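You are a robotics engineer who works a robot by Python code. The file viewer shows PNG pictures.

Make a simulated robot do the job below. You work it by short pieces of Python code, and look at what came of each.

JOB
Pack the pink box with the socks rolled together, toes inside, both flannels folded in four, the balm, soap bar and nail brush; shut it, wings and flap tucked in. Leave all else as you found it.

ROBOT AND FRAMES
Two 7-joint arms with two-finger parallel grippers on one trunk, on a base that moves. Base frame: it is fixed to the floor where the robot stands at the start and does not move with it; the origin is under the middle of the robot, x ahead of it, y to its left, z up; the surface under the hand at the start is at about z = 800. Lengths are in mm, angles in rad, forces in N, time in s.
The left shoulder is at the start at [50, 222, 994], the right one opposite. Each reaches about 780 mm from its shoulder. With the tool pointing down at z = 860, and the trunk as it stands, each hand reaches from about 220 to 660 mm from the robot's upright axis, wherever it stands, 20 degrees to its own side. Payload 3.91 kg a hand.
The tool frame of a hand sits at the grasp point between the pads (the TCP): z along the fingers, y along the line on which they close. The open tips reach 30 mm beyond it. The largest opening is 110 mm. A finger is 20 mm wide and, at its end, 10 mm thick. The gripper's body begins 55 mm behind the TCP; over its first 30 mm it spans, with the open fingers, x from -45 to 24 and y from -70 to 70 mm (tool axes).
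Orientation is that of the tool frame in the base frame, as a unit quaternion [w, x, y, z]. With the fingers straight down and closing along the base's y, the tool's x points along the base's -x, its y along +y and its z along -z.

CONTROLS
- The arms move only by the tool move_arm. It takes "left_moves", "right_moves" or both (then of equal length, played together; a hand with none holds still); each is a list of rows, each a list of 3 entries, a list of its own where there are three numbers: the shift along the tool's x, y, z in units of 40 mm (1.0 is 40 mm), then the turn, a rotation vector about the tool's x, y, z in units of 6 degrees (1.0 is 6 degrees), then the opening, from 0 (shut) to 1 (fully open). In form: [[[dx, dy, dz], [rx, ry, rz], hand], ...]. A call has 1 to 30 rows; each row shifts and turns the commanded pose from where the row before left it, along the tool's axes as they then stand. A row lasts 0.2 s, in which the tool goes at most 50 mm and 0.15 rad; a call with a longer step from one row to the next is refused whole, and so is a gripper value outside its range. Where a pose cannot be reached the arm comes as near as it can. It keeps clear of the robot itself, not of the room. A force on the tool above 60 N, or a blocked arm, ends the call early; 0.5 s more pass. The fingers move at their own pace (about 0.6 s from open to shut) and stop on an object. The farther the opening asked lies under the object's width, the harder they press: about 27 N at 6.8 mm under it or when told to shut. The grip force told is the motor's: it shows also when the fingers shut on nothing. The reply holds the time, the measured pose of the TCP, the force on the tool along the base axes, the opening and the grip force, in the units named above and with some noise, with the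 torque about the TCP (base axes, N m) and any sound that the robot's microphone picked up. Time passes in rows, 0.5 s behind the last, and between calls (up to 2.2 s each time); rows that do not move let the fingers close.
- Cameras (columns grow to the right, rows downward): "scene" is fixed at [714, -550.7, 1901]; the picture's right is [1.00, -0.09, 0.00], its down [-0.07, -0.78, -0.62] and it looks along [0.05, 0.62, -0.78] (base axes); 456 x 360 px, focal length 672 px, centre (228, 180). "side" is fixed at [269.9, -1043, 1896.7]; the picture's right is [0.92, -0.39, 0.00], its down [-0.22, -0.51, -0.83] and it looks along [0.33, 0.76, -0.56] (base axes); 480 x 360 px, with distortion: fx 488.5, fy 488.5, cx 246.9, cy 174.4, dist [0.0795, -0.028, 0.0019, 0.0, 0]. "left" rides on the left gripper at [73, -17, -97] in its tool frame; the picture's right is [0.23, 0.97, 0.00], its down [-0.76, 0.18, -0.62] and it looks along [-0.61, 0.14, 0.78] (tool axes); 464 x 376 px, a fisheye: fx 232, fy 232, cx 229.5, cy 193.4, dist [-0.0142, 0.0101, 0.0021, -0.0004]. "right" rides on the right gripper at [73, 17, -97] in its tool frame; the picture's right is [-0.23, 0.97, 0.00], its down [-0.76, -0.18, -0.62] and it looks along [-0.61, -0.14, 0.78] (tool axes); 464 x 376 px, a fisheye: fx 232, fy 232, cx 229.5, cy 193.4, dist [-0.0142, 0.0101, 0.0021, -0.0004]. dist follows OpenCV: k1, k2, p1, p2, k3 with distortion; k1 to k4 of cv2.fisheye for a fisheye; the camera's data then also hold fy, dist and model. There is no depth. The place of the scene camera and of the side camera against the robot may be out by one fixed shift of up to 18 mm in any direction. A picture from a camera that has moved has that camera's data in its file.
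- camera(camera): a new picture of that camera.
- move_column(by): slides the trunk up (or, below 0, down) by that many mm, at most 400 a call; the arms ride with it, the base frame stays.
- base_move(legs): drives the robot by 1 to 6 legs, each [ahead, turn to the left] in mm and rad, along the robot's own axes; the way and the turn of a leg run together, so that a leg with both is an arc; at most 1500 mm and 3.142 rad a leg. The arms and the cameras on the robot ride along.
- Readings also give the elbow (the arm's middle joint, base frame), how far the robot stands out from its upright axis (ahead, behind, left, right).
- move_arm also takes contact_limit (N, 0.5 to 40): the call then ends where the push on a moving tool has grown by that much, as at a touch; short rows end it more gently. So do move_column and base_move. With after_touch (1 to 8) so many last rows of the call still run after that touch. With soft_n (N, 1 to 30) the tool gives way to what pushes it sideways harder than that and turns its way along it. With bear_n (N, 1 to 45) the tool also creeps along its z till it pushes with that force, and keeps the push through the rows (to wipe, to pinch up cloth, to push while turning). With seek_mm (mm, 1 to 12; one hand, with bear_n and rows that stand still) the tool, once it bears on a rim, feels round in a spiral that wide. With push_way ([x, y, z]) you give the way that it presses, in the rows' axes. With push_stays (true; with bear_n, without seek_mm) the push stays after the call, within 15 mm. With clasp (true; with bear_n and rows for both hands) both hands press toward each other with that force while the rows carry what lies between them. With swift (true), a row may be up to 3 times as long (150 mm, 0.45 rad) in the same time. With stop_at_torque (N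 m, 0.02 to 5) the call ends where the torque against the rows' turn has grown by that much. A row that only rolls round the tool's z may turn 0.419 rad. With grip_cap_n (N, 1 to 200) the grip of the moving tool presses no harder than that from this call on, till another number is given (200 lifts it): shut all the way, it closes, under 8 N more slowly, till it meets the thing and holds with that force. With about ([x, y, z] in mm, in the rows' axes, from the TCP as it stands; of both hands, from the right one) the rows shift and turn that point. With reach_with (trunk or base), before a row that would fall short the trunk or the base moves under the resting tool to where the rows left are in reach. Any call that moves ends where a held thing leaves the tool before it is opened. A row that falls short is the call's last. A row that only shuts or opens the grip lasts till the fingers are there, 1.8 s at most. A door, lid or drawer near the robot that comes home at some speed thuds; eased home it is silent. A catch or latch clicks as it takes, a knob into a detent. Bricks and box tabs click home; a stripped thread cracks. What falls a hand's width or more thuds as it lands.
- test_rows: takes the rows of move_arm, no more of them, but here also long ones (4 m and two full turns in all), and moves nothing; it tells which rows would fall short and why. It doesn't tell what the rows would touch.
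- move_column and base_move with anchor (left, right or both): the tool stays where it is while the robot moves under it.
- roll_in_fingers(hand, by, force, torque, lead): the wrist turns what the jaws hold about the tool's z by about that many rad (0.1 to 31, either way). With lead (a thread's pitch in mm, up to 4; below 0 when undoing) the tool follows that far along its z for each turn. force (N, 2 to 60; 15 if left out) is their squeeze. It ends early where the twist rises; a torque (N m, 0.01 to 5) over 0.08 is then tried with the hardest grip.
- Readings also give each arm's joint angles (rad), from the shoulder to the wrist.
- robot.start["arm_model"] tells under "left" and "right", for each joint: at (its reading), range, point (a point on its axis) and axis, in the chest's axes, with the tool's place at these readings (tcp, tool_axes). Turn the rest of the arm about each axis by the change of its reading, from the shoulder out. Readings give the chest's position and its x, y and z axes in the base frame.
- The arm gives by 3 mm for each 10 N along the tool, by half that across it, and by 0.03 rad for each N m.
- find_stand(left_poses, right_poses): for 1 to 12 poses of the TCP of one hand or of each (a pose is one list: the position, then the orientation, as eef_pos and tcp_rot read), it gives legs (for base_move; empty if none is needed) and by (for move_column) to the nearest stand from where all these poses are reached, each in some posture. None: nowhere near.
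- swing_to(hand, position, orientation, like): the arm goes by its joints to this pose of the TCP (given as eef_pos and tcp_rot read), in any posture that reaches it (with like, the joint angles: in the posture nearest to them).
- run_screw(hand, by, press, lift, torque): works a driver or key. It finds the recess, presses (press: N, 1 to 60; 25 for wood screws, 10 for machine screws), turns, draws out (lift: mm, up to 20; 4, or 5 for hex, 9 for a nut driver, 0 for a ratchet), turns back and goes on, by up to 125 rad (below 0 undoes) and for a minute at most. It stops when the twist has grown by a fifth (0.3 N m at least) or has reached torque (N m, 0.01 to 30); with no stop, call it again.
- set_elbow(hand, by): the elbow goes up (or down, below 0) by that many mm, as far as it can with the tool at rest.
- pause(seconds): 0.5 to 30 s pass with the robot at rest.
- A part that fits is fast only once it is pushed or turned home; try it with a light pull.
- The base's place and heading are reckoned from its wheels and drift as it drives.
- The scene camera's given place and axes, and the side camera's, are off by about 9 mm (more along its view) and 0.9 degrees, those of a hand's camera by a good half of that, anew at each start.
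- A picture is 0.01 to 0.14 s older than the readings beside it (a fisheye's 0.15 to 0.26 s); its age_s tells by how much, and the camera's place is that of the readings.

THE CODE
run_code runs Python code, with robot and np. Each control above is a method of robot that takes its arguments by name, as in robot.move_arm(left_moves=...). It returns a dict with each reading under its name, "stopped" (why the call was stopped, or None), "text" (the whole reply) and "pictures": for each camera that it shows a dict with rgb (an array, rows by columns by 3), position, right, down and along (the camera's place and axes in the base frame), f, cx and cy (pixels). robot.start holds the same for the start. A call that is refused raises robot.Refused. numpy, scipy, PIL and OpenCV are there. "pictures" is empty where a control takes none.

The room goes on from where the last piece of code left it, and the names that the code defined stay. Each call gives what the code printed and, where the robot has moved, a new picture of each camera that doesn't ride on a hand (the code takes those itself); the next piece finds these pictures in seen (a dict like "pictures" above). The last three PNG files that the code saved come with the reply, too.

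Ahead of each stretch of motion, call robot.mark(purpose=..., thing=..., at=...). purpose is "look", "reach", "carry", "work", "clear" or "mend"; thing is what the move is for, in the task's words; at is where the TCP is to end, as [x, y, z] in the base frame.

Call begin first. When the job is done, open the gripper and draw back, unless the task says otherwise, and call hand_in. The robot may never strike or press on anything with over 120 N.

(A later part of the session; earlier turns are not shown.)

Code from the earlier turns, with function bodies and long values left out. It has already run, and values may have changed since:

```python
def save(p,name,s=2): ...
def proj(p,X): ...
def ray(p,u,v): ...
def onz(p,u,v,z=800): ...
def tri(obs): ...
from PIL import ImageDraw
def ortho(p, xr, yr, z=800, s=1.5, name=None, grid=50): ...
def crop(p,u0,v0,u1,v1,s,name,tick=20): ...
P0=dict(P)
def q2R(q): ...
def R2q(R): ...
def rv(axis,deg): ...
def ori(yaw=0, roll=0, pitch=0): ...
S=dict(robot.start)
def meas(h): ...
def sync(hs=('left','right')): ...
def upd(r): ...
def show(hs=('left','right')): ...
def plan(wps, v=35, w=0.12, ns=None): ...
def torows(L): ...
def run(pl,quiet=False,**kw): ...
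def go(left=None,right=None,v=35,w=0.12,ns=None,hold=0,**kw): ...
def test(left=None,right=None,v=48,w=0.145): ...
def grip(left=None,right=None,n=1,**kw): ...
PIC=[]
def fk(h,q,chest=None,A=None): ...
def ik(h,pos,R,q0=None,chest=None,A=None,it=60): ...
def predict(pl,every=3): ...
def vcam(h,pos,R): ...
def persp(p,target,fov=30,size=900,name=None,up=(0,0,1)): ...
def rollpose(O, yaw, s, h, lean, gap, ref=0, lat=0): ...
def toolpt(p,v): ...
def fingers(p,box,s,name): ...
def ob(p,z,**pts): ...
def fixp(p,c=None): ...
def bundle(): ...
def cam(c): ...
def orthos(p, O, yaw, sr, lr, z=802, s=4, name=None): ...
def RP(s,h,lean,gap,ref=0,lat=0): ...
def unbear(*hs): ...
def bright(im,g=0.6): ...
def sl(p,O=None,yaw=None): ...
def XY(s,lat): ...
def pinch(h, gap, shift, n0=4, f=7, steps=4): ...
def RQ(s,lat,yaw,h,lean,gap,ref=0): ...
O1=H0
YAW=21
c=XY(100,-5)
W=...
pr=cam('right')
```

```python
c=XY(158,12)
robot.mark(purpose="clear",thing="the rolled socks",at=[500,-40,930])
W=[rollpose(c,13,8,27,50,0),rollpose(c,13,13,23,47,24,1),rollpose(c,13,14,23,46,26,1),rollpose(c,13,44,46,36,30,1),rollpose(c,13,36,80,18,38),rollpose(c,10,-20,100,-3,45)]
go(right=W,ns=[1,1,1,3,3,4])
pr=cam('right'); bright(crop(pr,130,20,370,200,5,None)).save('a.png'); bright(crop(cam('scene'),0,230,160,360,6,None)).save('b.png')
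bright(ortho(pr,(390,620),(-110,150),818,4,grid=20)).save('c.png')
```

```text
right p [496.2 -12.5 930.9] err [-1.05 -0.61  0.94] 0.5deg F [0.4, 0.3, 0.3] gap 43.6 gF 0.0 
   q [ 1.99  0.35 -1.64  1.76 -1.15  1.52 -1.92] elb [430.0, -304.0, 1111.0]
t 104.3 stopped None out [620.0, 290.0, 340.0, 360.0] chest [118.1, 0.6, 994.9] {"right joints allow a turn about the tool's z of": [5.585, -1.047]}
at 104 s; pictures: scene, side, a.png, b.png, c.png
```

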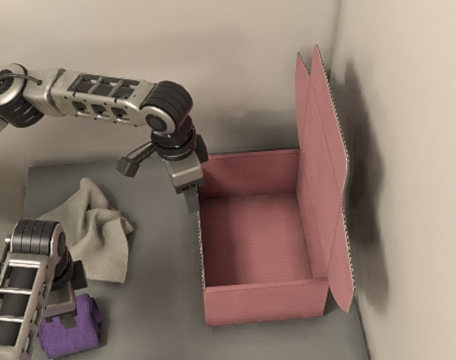

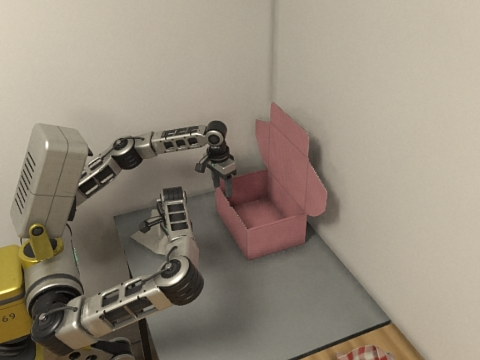

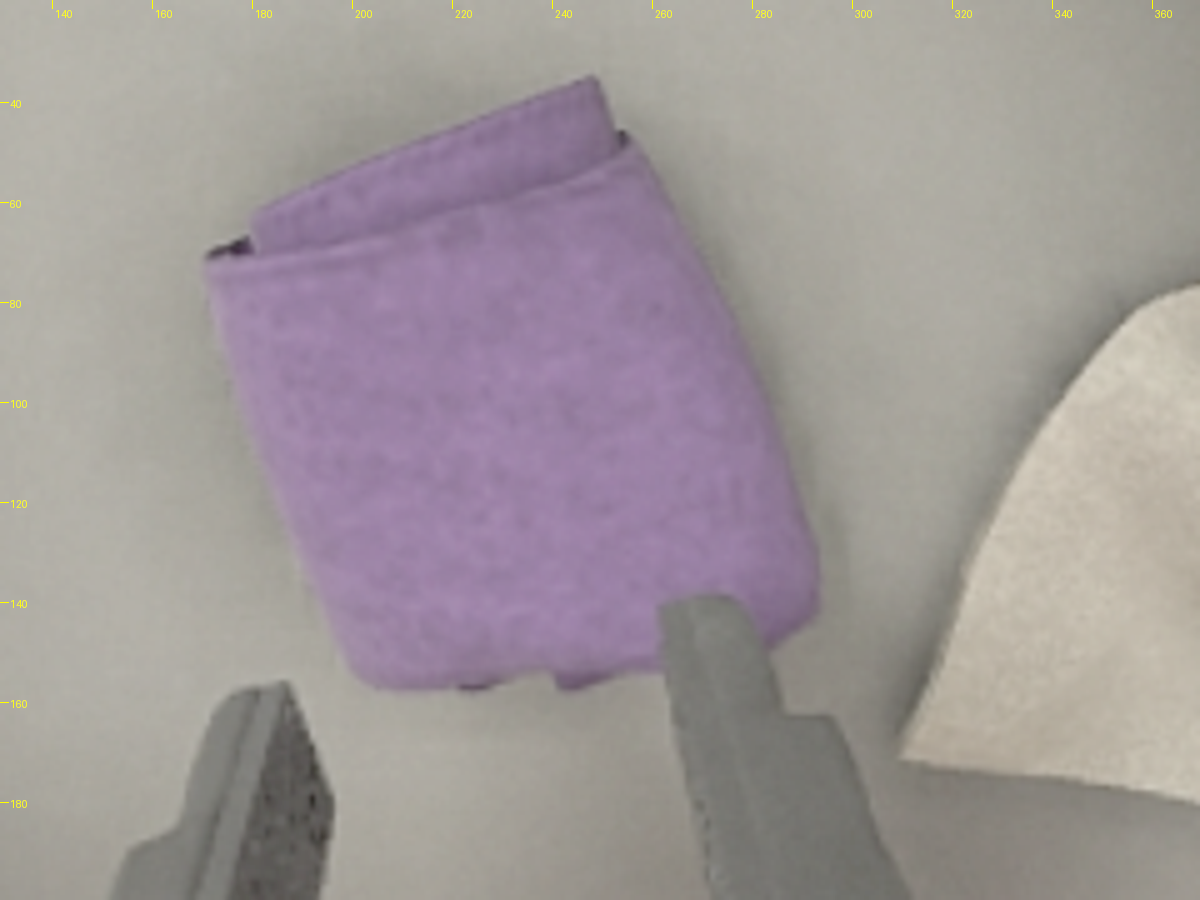

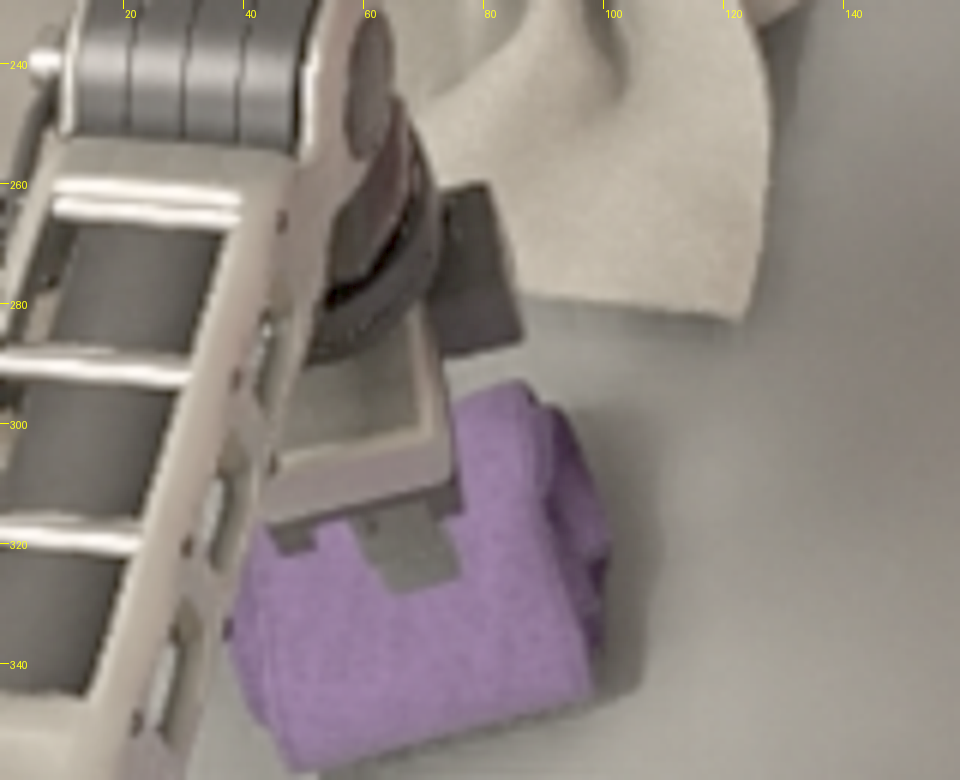

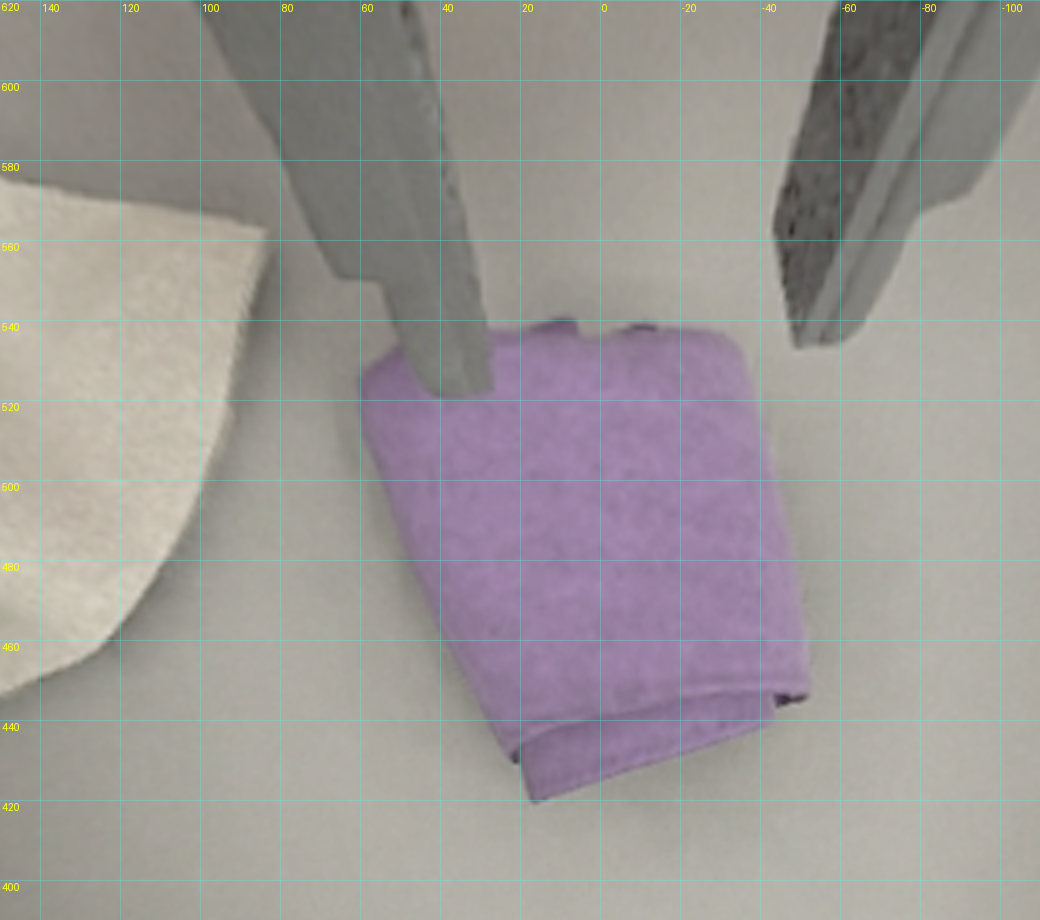

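```python
sc=fixp(P0['scene']); sd=fixp(P0['side'])
BX={}
for k,a,b in [('FLt',(193.7,157.5),(214.2,181.2)),('FRt',(203.3,290.3),(247.3,229.5)),('BRt',(329,282),(306.3,212.8)),('BLt',(299,149),(267.5,169.2)),('FRb',(206,326),(248,259.7)),('BRb',(322.5,315.3),(304.5,241.5)),
  ('LidL',(309.5,75),(269.5,122.5)),('LidR',(341.5,199.5),(307.2,157)),('FlapL',(315.8,43.8),(272.2,101.5)),('FlapR',(346.5,155.8),(307.3,132.5)),('WingL',(297.8,51.3),(255.8,118.7)),('WingR',(353.8,287),(326.5,191.5))]:
    BX[k],e=tri([(sc,*a),(sd,*b)]); print(k,BX[k],e)
print('FLb',onz(sd,216.5,210.3,800),'FRb',onz(sd,248,259.7,800),onz(sc,206,326,800),'BRb',onz(sc,322.5,315.3,800))
pL=fixp(P0['left']); ortho(pL,(650,800),(-60,420),800,2.5,'a.png',20)
pl=cam('left'); save(pl,'b.png')
```

```text
FLt [720.23 282.23 916.06] [0.3, 0.3]
FRt [718.94  -9.48 922.69] [0.4, 0.4]
BRt [925.96 -10.25 919.6 ] [1.6, 1.6]
BLt [927.72 288.17 908.21] [3.4, 3.4]
FRb [719.25 -12.86 799.98] [0.1, 0.1]
BRb [928.83  -7.93 795.25] [1.6, 1.6]
LidL [ 930.73  287.03 1101.86] [4.1, 4.1]
LidR [ 926.86   12.35 1116.73] [0.3, 0.3]
FlapL [ 927.91  263.03 1191.75] [3.3, 3.3]
FlapR [ 928.89   28.85 1192.68] [1.8, 1.8]
WingL [ 928.46  391.95 1066.17] [2.5, 2.5]
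WingR [ 928.31 -102.93 1065.19] [0.2, 0.2]
FLb [717.15 264.31 800.  ] FRb [719.29 -12.93 800.  ] [719.21 -12.81 800.  ] BRb [929.02 -11.45 800.  ]
at 104 s; pictures: a.png, b.png
```

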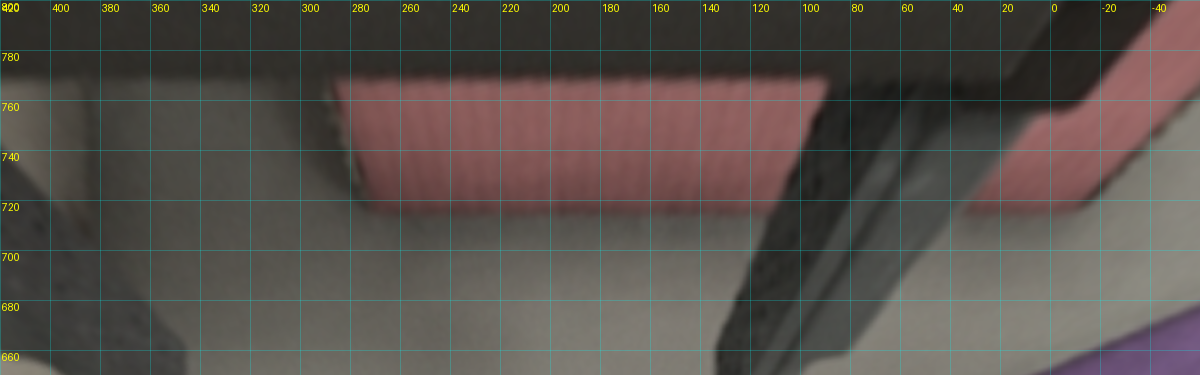

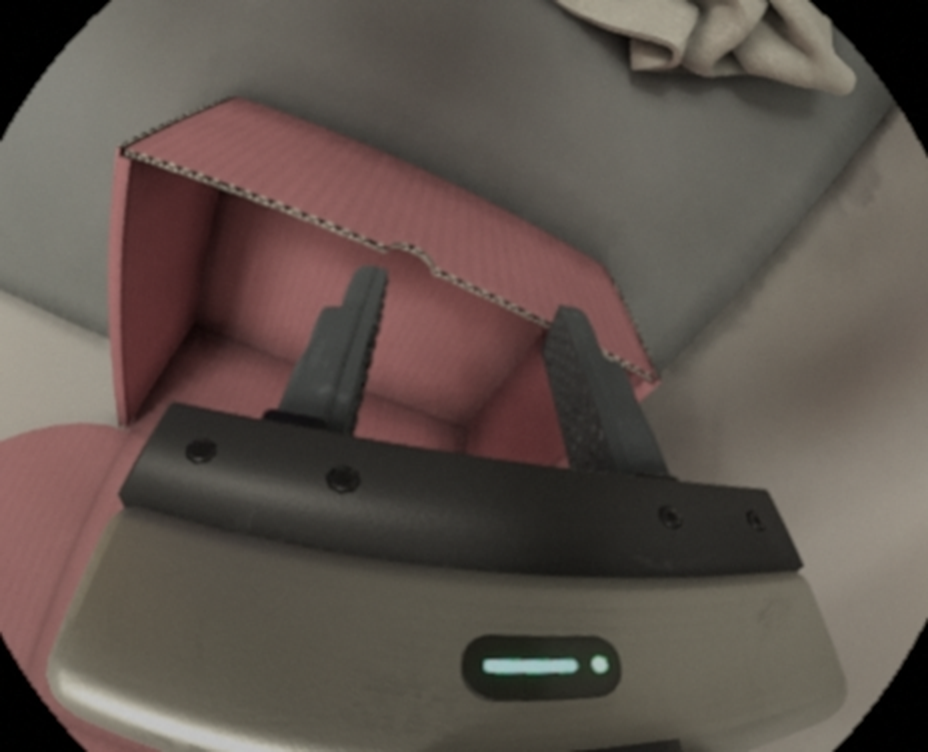

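```python
ps=cam('side')
im=crop(ps,0,220,170,360,6,None); d=ImageDraw.Draw(im)
for r_,z,col in ((90,800,'red'),(90,740,'yellow'),(90,900,'cyan')):
    th=np.linspace(0,2*np.pi,60); uv=proj(ps,np.c_[118+r_*np.cos(th),r_*np.sin(th),np.full(60,z)])
    d.line([((u+.5)*6,(v-220+.5)*6) for u,v in uv],fill=col)
bright(im).save('a.png')
im=crop(sc,30,60,160,230,6,None); d=ImageDraw.Draw(im)
p0=np.array(robot.start['left_eef_pos']); 
for tx in (0,25,50,75,100):
    uv=proj(sc,[p0+[-tx,-17,z] for z in (-30,0,50,100,150,200)]); 
    for u,v in uv: d.ellipse([(u-29.5)*6-3,(v-59.5)*6-3,(u-29.5)*6+3,(v-59.5)*6+3],fill='red')
bright(im).save('b.png')
bright(crop(PIC[7],330,0,464,110,6,None)).save('c.png')
```

```text
at 104 s; pictures: a.png, b.png, c.png
```

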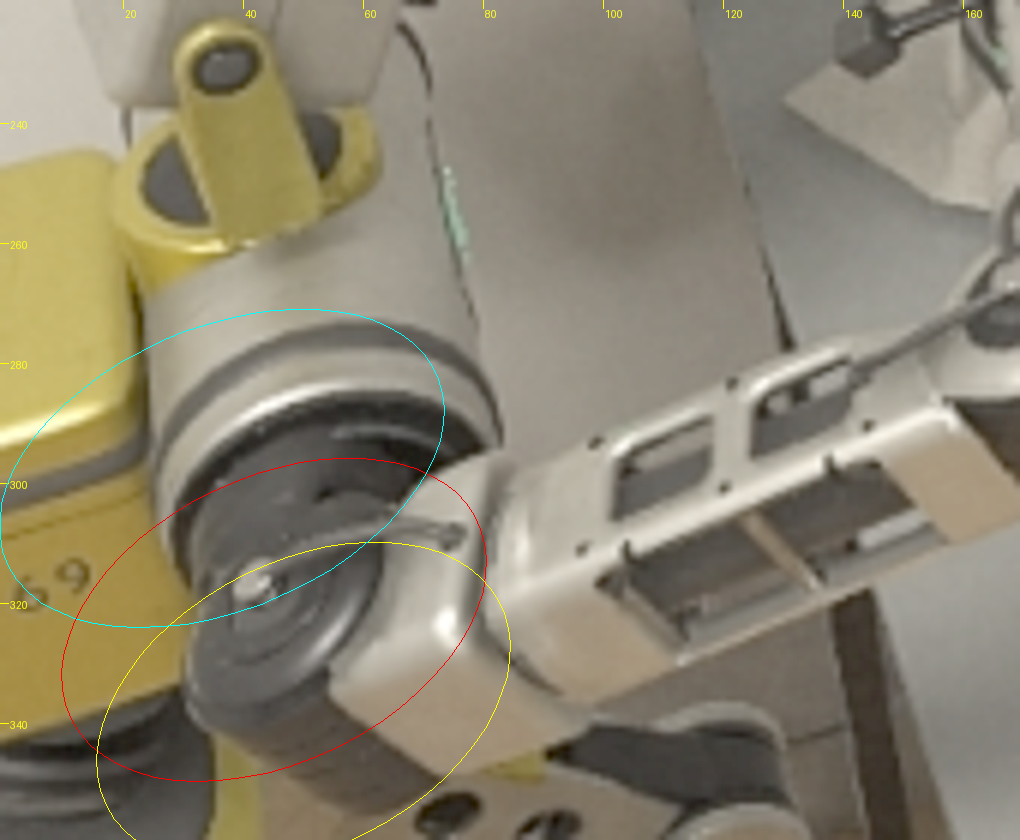

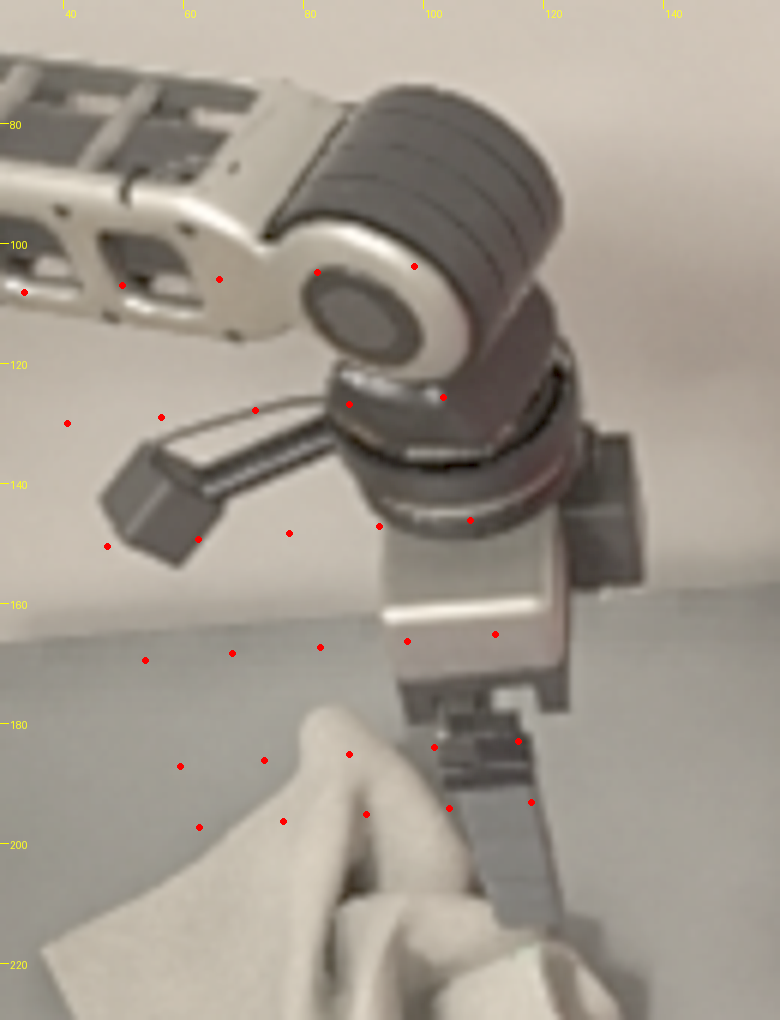

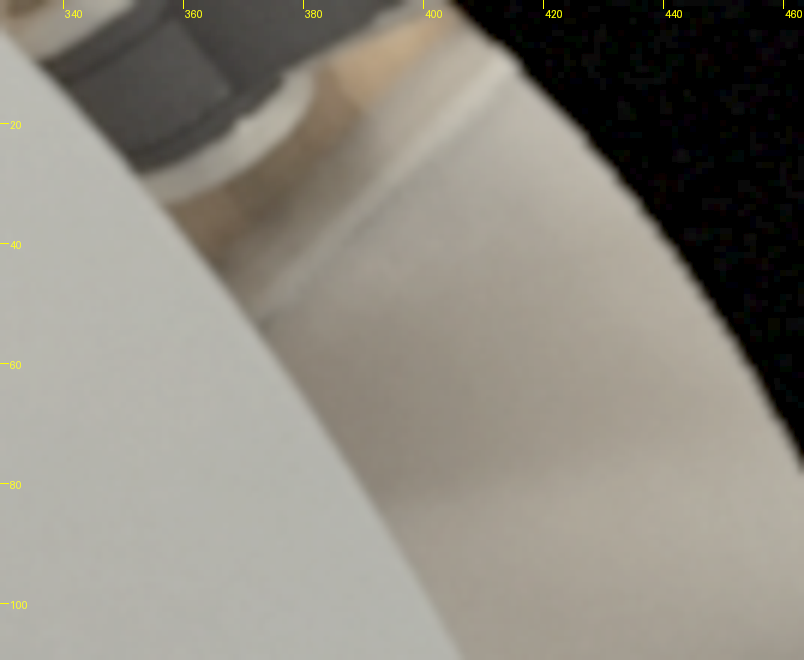

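```python
sync()
def tipp(tip,R,gap): return (np.array(tip,float)-30*R[:,2],R,gap/110)
Rg=ori(16,0,3)
WL=[tipp((640,90,965),ori(16,0,5),80),tipp((495,4,905),Rg,106),tipp((486,1,850),Rg,106)]
WR=[([500,-120,950],ori(0),0.4),([520,-220,960],ori(-10),0.4),([520,-230,960],ori(-10),0.4)]
predict(plan({'left':WL}),3); test(left=WL,right=WR)
```

```text
left 0 q [ 1.99  0.24 -1.74  0.78  1.85 -1.76  0.8 ] e 0.000 elb [ 437.  275. 1112.] wr [ 684.  147. 1189.]
left 3 q [ 2.04  0.3  -1.7   1.2   1.91 -1.71  1.18] e 0.000 elb [ 428.  291. 1125.] wr [ 615.   80. 1183.]
left 6 q [ 2.07  0.3  -1.66  1.57  1.98 -1.63  1.54] e 0.000 elb [ 424.  292. 1132.] wr [ 527.   23. 1159.]
left 9 q [ 2.02  0.27 -1.69  1.79  1.95 -1.5   1.75] e 0.000 elb [ 432.  283. 1120.] wr [ 479.   -1. 1106.]
left 10 q [ 1.97  0.27 -1.74  1.83  1.88 -1.43  1.79] e 0.000 elb [ 438.  282. 1106.] wr [ 475.   -2. 1070.]
9 rows: every row is in reach
at 104 s; pictures: scene, side
```

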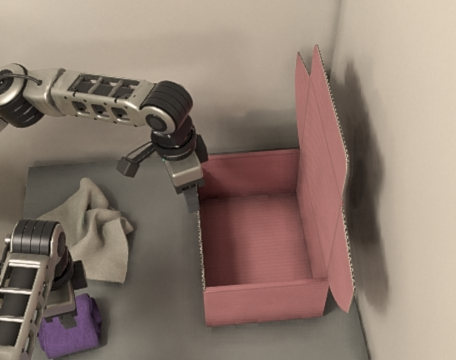

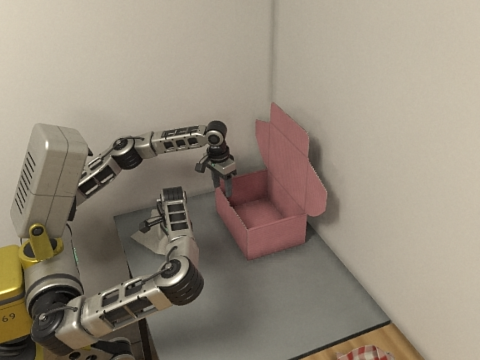

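```python
WR=[([485,-120,950],ori(0),0.4),([465,-210,960],ori(-10),0.4),([465,-215,960],ori(-10),0.4)]
robot.mark(purpose="reach",thing="the rolled socks",at=[486,1,833])
go(left=WL,right=WR,v=35)
pl=cam('left'); bright(ortho(pl,(390,620),(-110,150),815,4,grid=20)).save('a.png'); bright(crop(pl,110,0,370,200,4,None)).save('b.png')
```

```text
left p [483.9   1.  878.8] err [-0.59  0.43 -1.16] 0.3deg F [-0.6, 0.8, 0.4] gap 106.8 gF 0.1 
   q [ 1.97  0.27 -1.74  1.84  1.88 -1.43  1.79] elb [438.0, 282.0, 1106.0]
right p [ 466.3 -214.8  961. ] err [1.3 0.2 1. ] 0.4deg F [0.8, 0.4, -0.6] gap 43.6 gF 0.1 
   q [ 2.15  0.98 -1.69  2.06 -1.11  1.75 -1.87] elb [322.0, -457.0, 1093.0]
t 106.8 stopped None out [410.0, 290.0, 340.0, 520.0] chest [118.2, 0.4, 994.5] {"left joints allow a turn about the tool's z of": [4.712, -1.745], "right joints allow a turn about the tool's z of": [5.061, -1.222]}
at 107 s; pictures: scene, side, a.png, b.png
```

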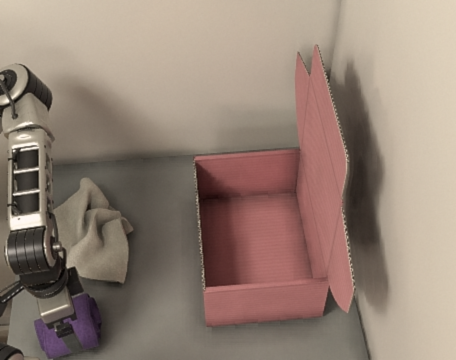

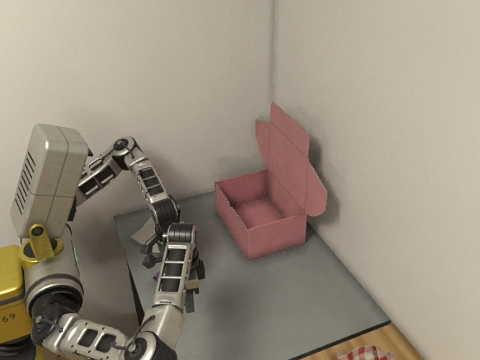

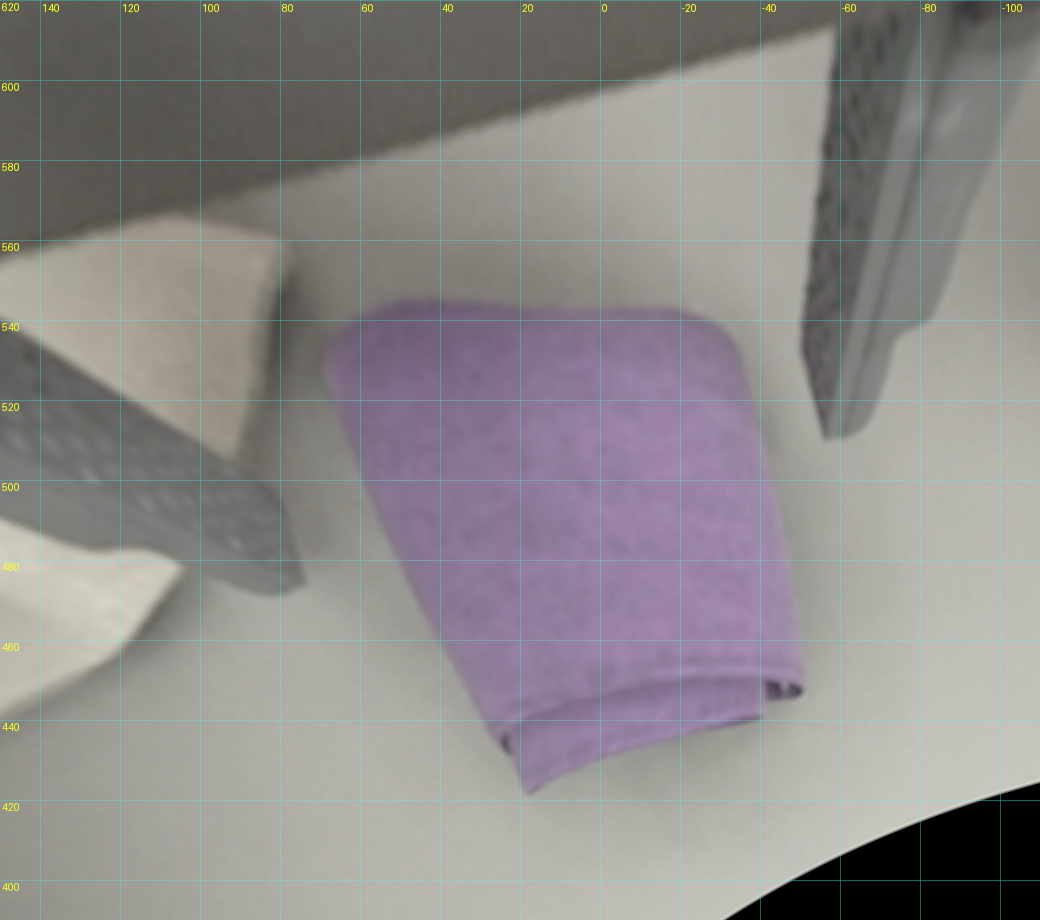

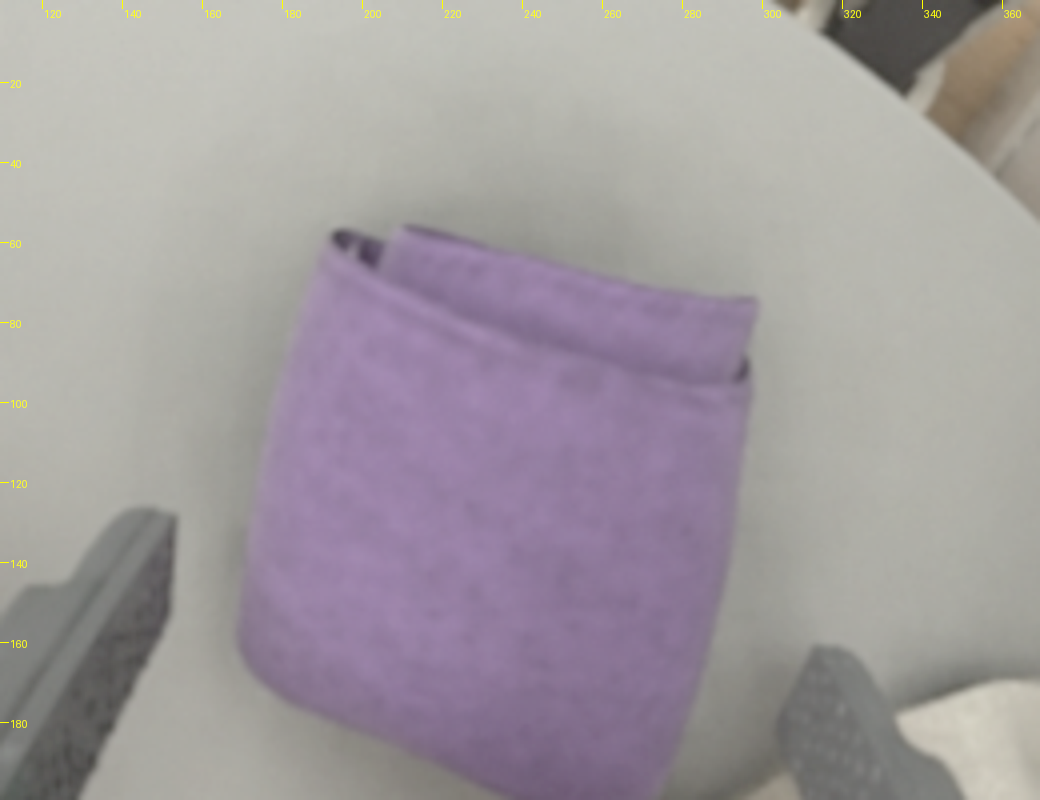

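```python
go(left=[tipp((486,1,802.5),Rg,106),tipp((486,1,802.5),Rg,60),tipp((486,1,803),Rg,28),tipp((486,1,803),Rg,27)],ns=[3,2,2,1])
bright(crop(cam('left'),110,0,370,260,4,None)).save('b.png')
```

```text
left p [484.8   1.  832.2] err [ 0.31  0.43 -0.76] 0.3deg F [-1.8, 0.0, 1.8] gap 28.0 gF 5.0 
   q [ 1.89  0.26 -1.81  1.86  1.78 -1.36  1.83] elb [448.0, 279.0, 1082.0]
t 109.8 stopped None out [410.0, 290.0, 330.0, 520.0] chest [118.1, 0.4, 994.4] {"left joints allow a turn about the tool's z of": [4.712, -1.222]}
at 110 s; pictures: scene, side, b.png
```

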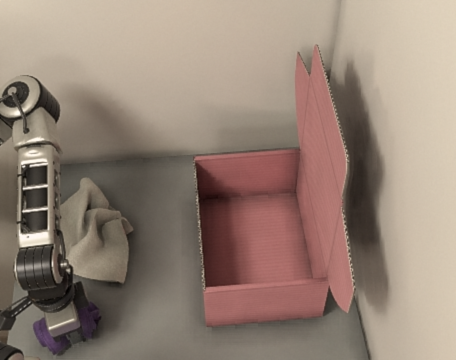

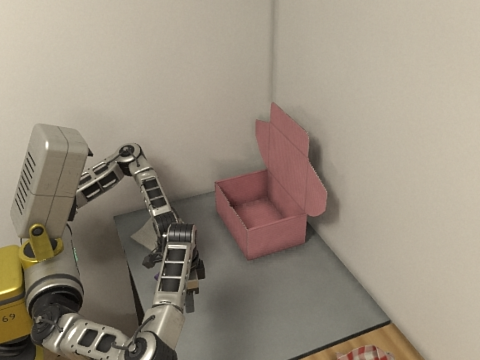

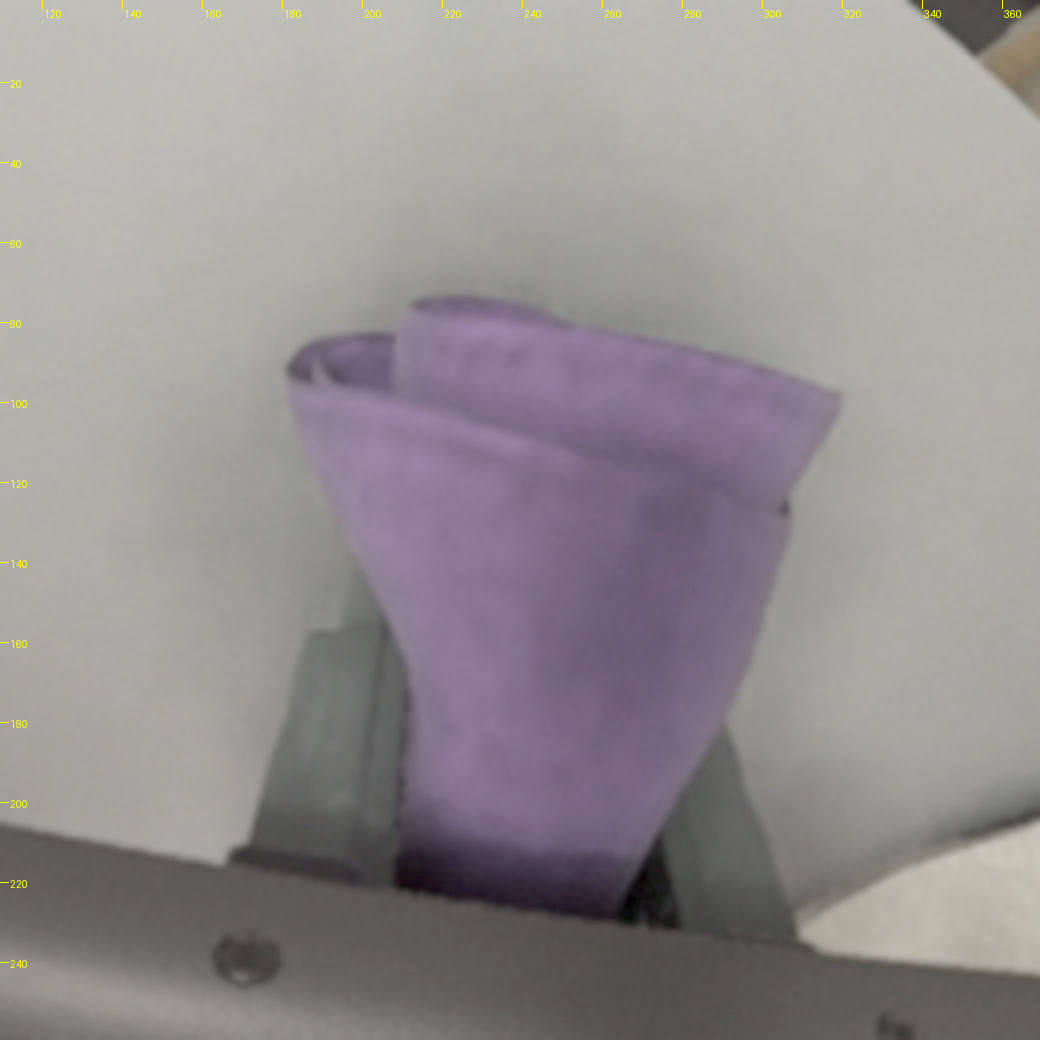

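```python
robot.mark(purpose="carry",thing="the rolled socks, into the box",at=[856,66,835])
WL=[tipp((492,4,870),Rg,26),tipp((560,40,960),ori(6,0,4),26),tipp((660,66,990),ori(0,0,5),26)]
predict(plan({'left':WL}),4)
go(left=WL,v=30)
bright(crop(cam('side'),160,160,280,260,8,None)).save('a.png'); bright(crop(cam('scene'),100,140,240,270,7,None)).save('b.png')
```

```text
left 0 q [ 1.89  0.26 -1.81  1.86  1.78 -1.36  1.83] e 0.000 elb [ 447.  279. 1082.] wr [ 475.   -2. 1023.]
left 4 q [ 2.05  0.31 -1.65  1.67  1.97 -1.6   1.53] e 0.000 elb [ 426.  295. 1127.] wr [ 507.   18. 1144.]
left 8 q [ 2.05  0.24 -1.63  1.14  1.91 -1.76  0.96] e 0.000 elb [ 429.  273. 1130.] wr [ 607.   58. 1205.]
left 9 q [ 2.03  0.16 -1.65  0.92  1.88 -1.78  0.78] e 0.000 elb [ 435.  250. 1125.] wr [ 641.   66. 1209.]
left p [ 657.3   66.5 1019.4] err [-0.09  0.5  -0.49] 0.2deg F [-1.8, -0.1, -0.6] gap 27.6 gF 3.5 
   q [ 2.02  0.16 -1.63  0.93  1.86 -1.78  0.79] elb [436.0, 251.0, 1124.0]
t 112.3 stopped None out [580.0, 290.0, 320.0, 520.0] chest [118.1, 0.5, 995.2] {"left joints allow a turn about the tool's z of": [3.665, -2.269]}
at 113 s; pictures: scene, side, a.png, b.png
```

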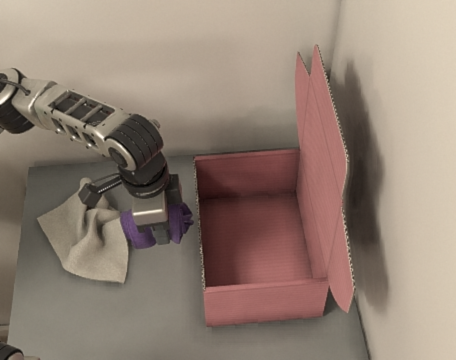

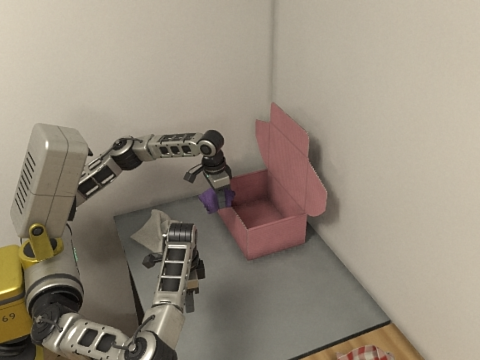

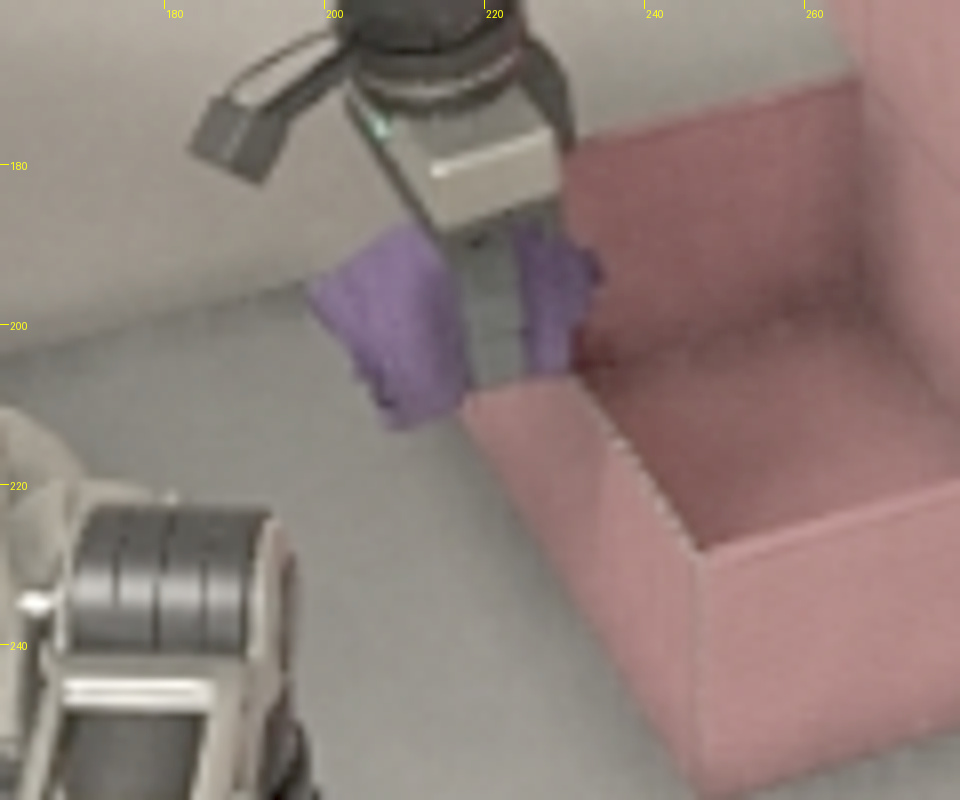

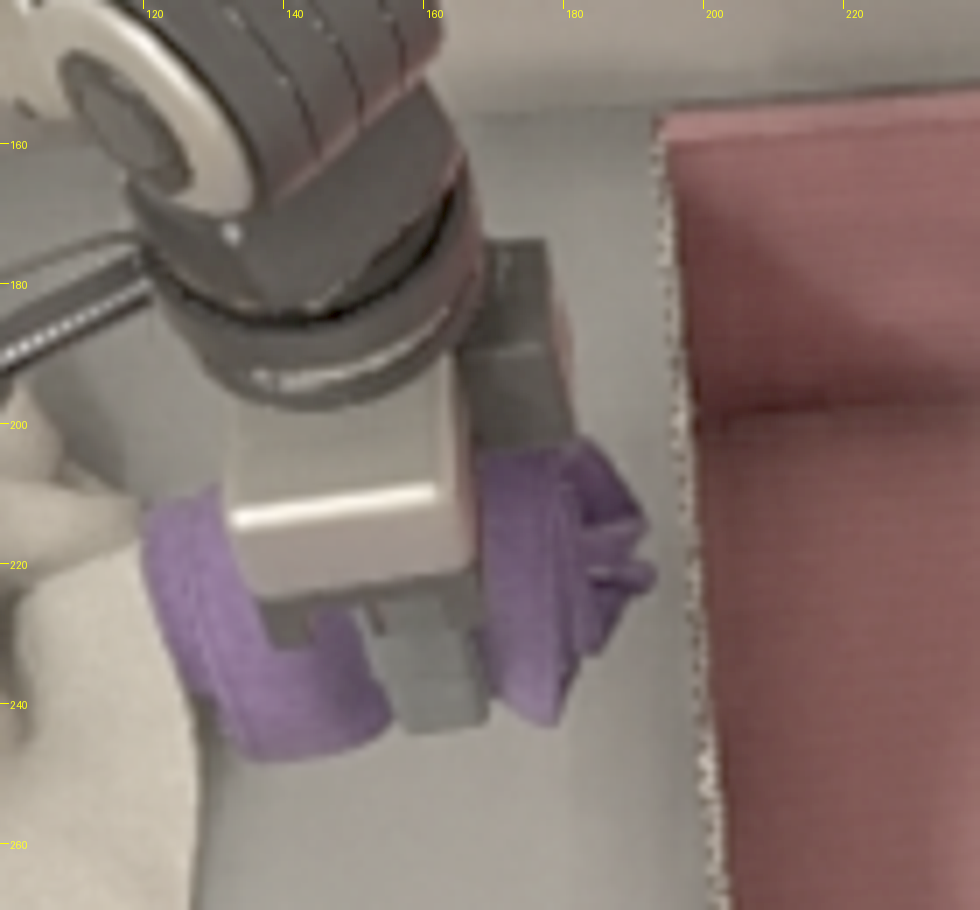

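```python
r=robot.base_move(legs=[[130,0]]); upd(r); sync(); show(); print(S['robot x, y, heading'])
pl=cam('left'); save(pl,'a.png')
Rp=ori(0,0,5)
WL=[tipp((842,68,940),ori(0,0,7),26),tipp((854,68,870),Rp,26),tipp((856,68,809),Rp,26)]
predict(plan({'left':WL}),3); test(left=WL)
```

```text
left p [ 784.9   65.3 1019.9] err [0. 0. 0.] 0.0deg F [-1.3, 0.5, 0.7] gap 27.6 gF 3.5 
   q [ 2.02  0.16 -1.63  0.94  1.86 -1.78  0.79] elb [565.0, 251.0, 1124.0]
right p [ 594.  -214.9  961.9] err [0. 0. 0.] 0.0deg F [0.6, 0.3, -1.0] gap 43.6 gF 0.0 
   q [ 2.15  0.98 -1.69  2.06 -1.11  1.75 -1.87] elb [450.0, -457.0, 1094.0]
t 117.6 stopped None out [580.0, 290.0, 320.0, 520.0] chest [246.3, 0.9, 995.2] {}
[247.5, -3.2, -0.006]
left 0 q [ 2.02  0.16 -1.63  0.94  1.86 -1.78  0.79] e 0.000 elb [ 564.  251. 1124.] wr [ 767.   65. 1209.]
left 3 q [ 1.86  0.04 -1.69  0.65  1.77 -1.65  0.61] e 0.000 elb [ 583.  216. 1079.] wr [ 825.   68. 1132.]
left 6 q [ 1.69  0.07 -1.75  0.71  1.72 -1.49  0.64] e 0.000 elb [ 593.  223. 1028.] wr [ 837.   68. 1028.]
5 rows: every row is in reach
at 118 s; pictures: scene, side, a.png
```

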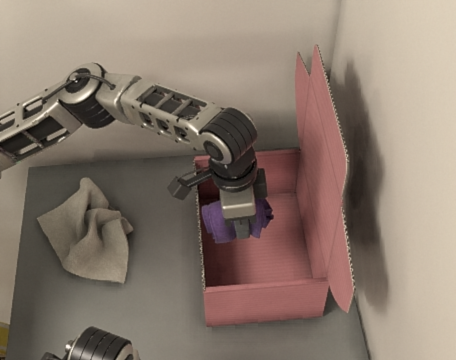

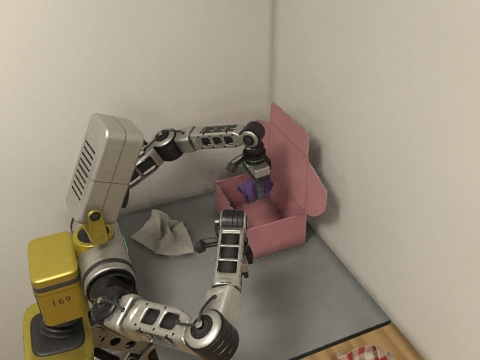

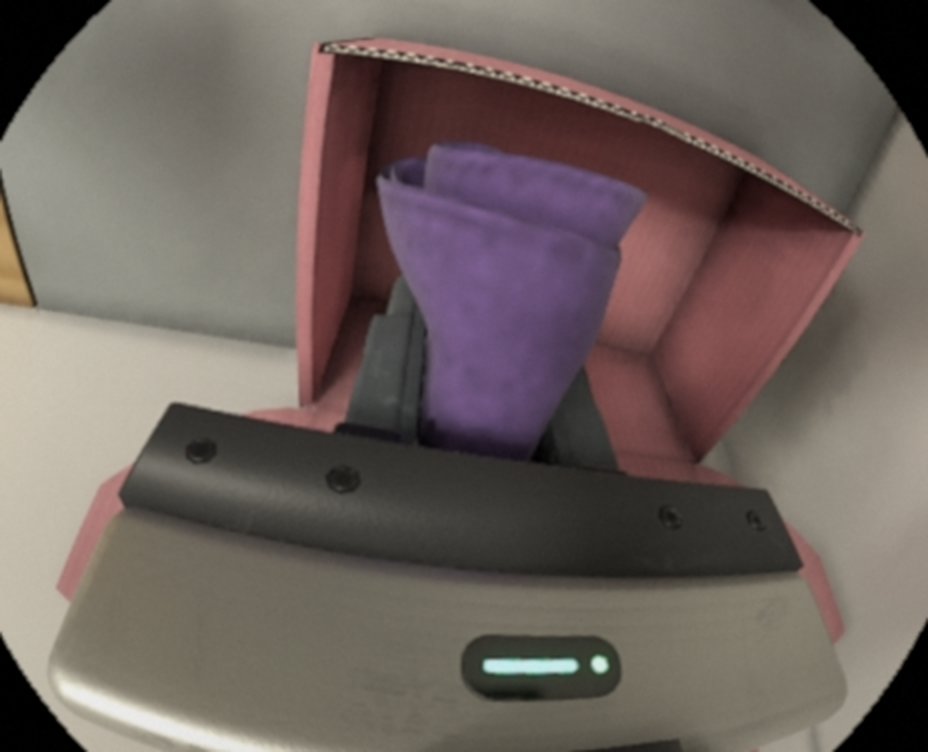

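```python
PB1=pl
bright(ortho(pl,(690,960),(-50,320),918,3,grid=20),0.7).save('a.png')
bright(ortho(fixp(P0['scene']),(690,960),(-50,320),918,3,grid=20),0.7).save('b.png')
```

```text
at 118 s; pictures: a.png, b.png
```

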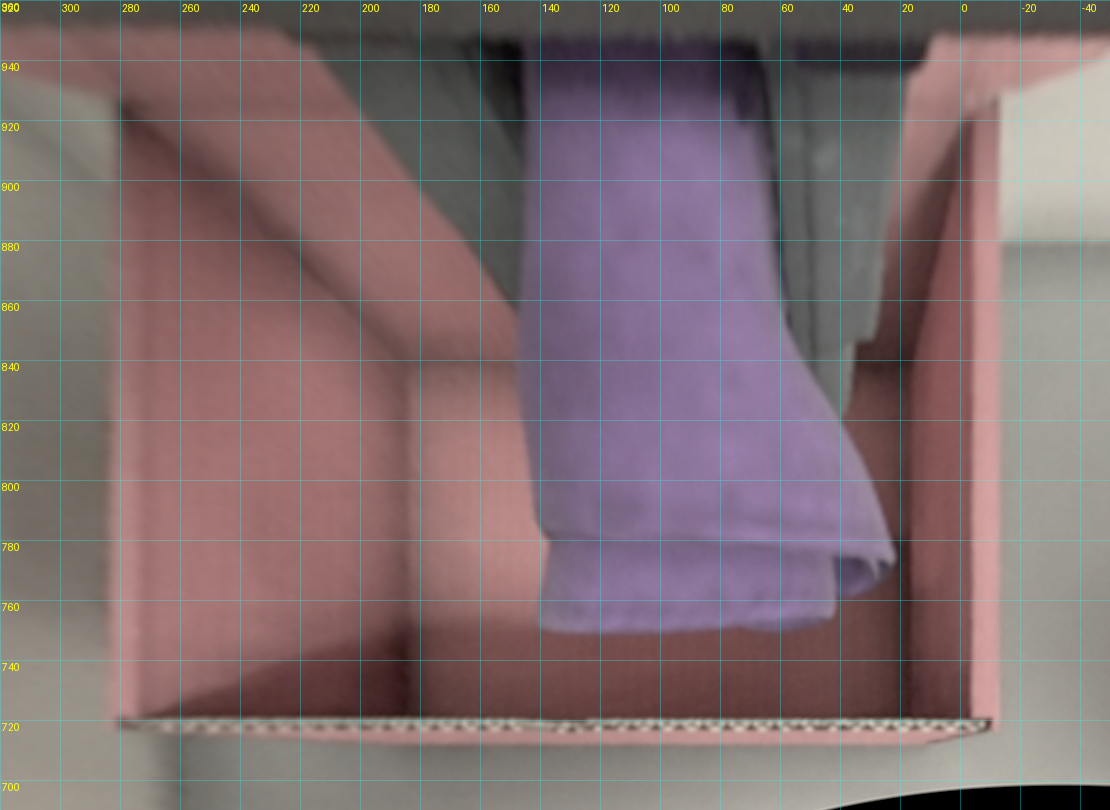

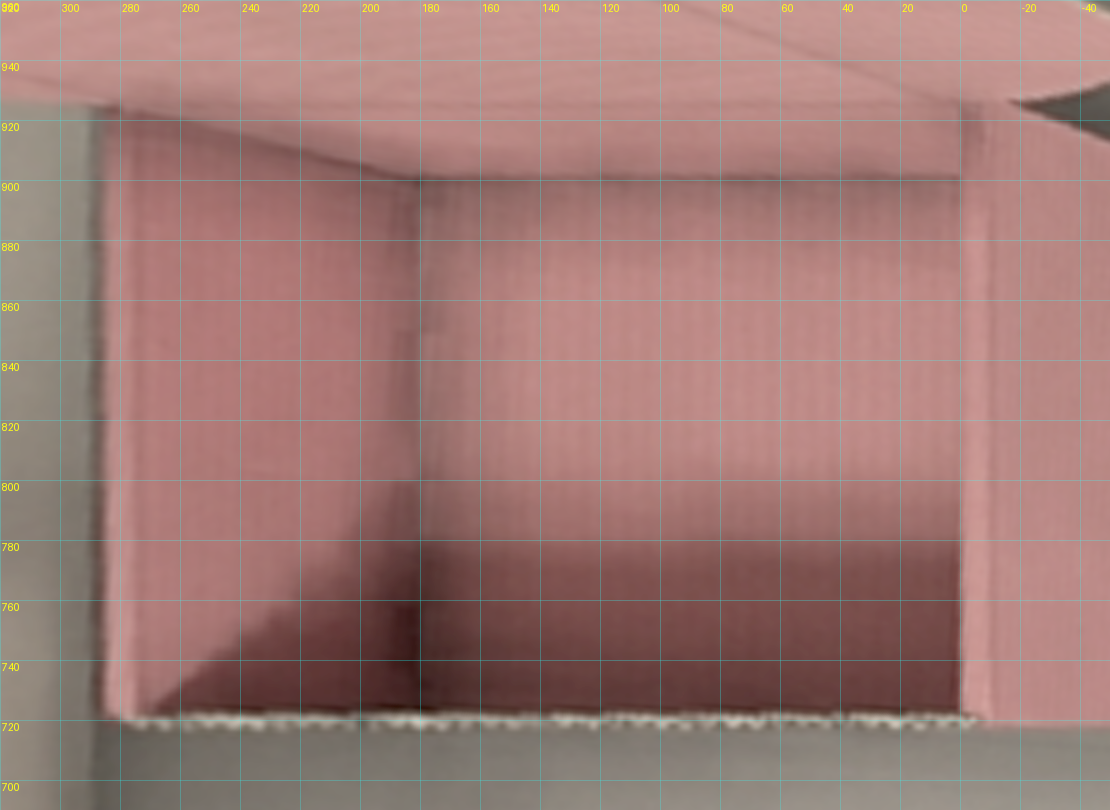

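```python
WL=[tipp((840,68,945),ori(0,0,7),26),tipp((852,68,870),Rp,26),tipp((854,68,808),Rp,26)]
go(left=WL,v=[30,25,18])
```

```text
left p [851.4  67.5 837.6] err [ 0.01 -0.5  -0.29] 0.2deg F [-2.9, -1.1, 2.9] gap 27.6 gF 4.2 
   q [ 1.69  0.08 -1.74  0.74  1.71 -1.48  0.66] elb [594.0, 227.0, 1028.0]
t 119.9 stopped None out [640.0, 290.0, 290.0, 520.0] chest [246.5, 0.8, 995.3] {"left joints allow a turn about the tool's z of": [3.665, -2.269]}
at 120 s; pictures: scene, side
```

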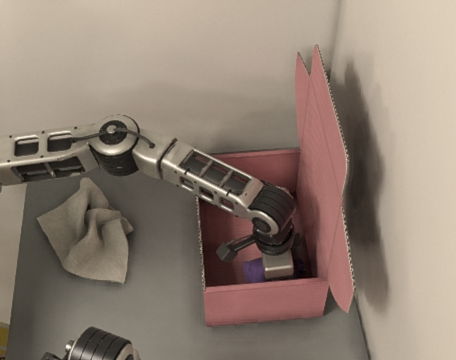

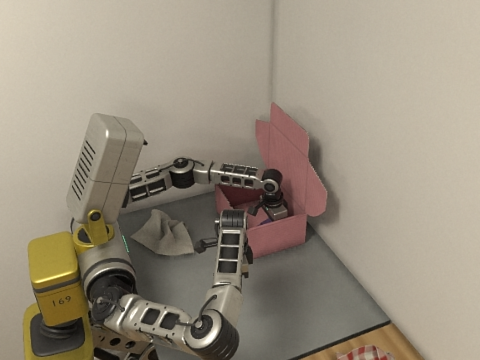

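```python
robot.mark(purpose="clear",thing="the rolled socks in the box",at=[790,80,1000])
go(left=[tipp((854,69,808),Rp,60),tipp((854,70,808),Rp,92),tipp((852,71,870),Rp,92),tipp((825,75,955),ori(0,0,6),80)],ns=[1,2,3,3])
pl=cam('left'); bright(crop(pl,100,0,400,230,4,None)).save('a.png'); bright(ortho(pl,(700,950),(-30,290),820,3,grid=20),0.7).save('b.png')
```

```text
left p [822.2  74.9 984.6] err [ 0.34 -0.1  -0.24] 0.3deg F [0.2, -0.4, -0.4] gap 80.2 gF 0.1 
   q [ 1.94  0.12 -1.65  0.78  1.79 -1.73  0.68] elb [575.0, 236.9, 1101.0]
t 127.1 stopped None out [610.0, 290.0, 300.0, 520.0] chest [246.8, 0.8, 994.8] {"left joints allow a turn about the tool's z of": [3.665, -2.269]}
at 127 s; pictures: scene, side, a.png, b.png
```

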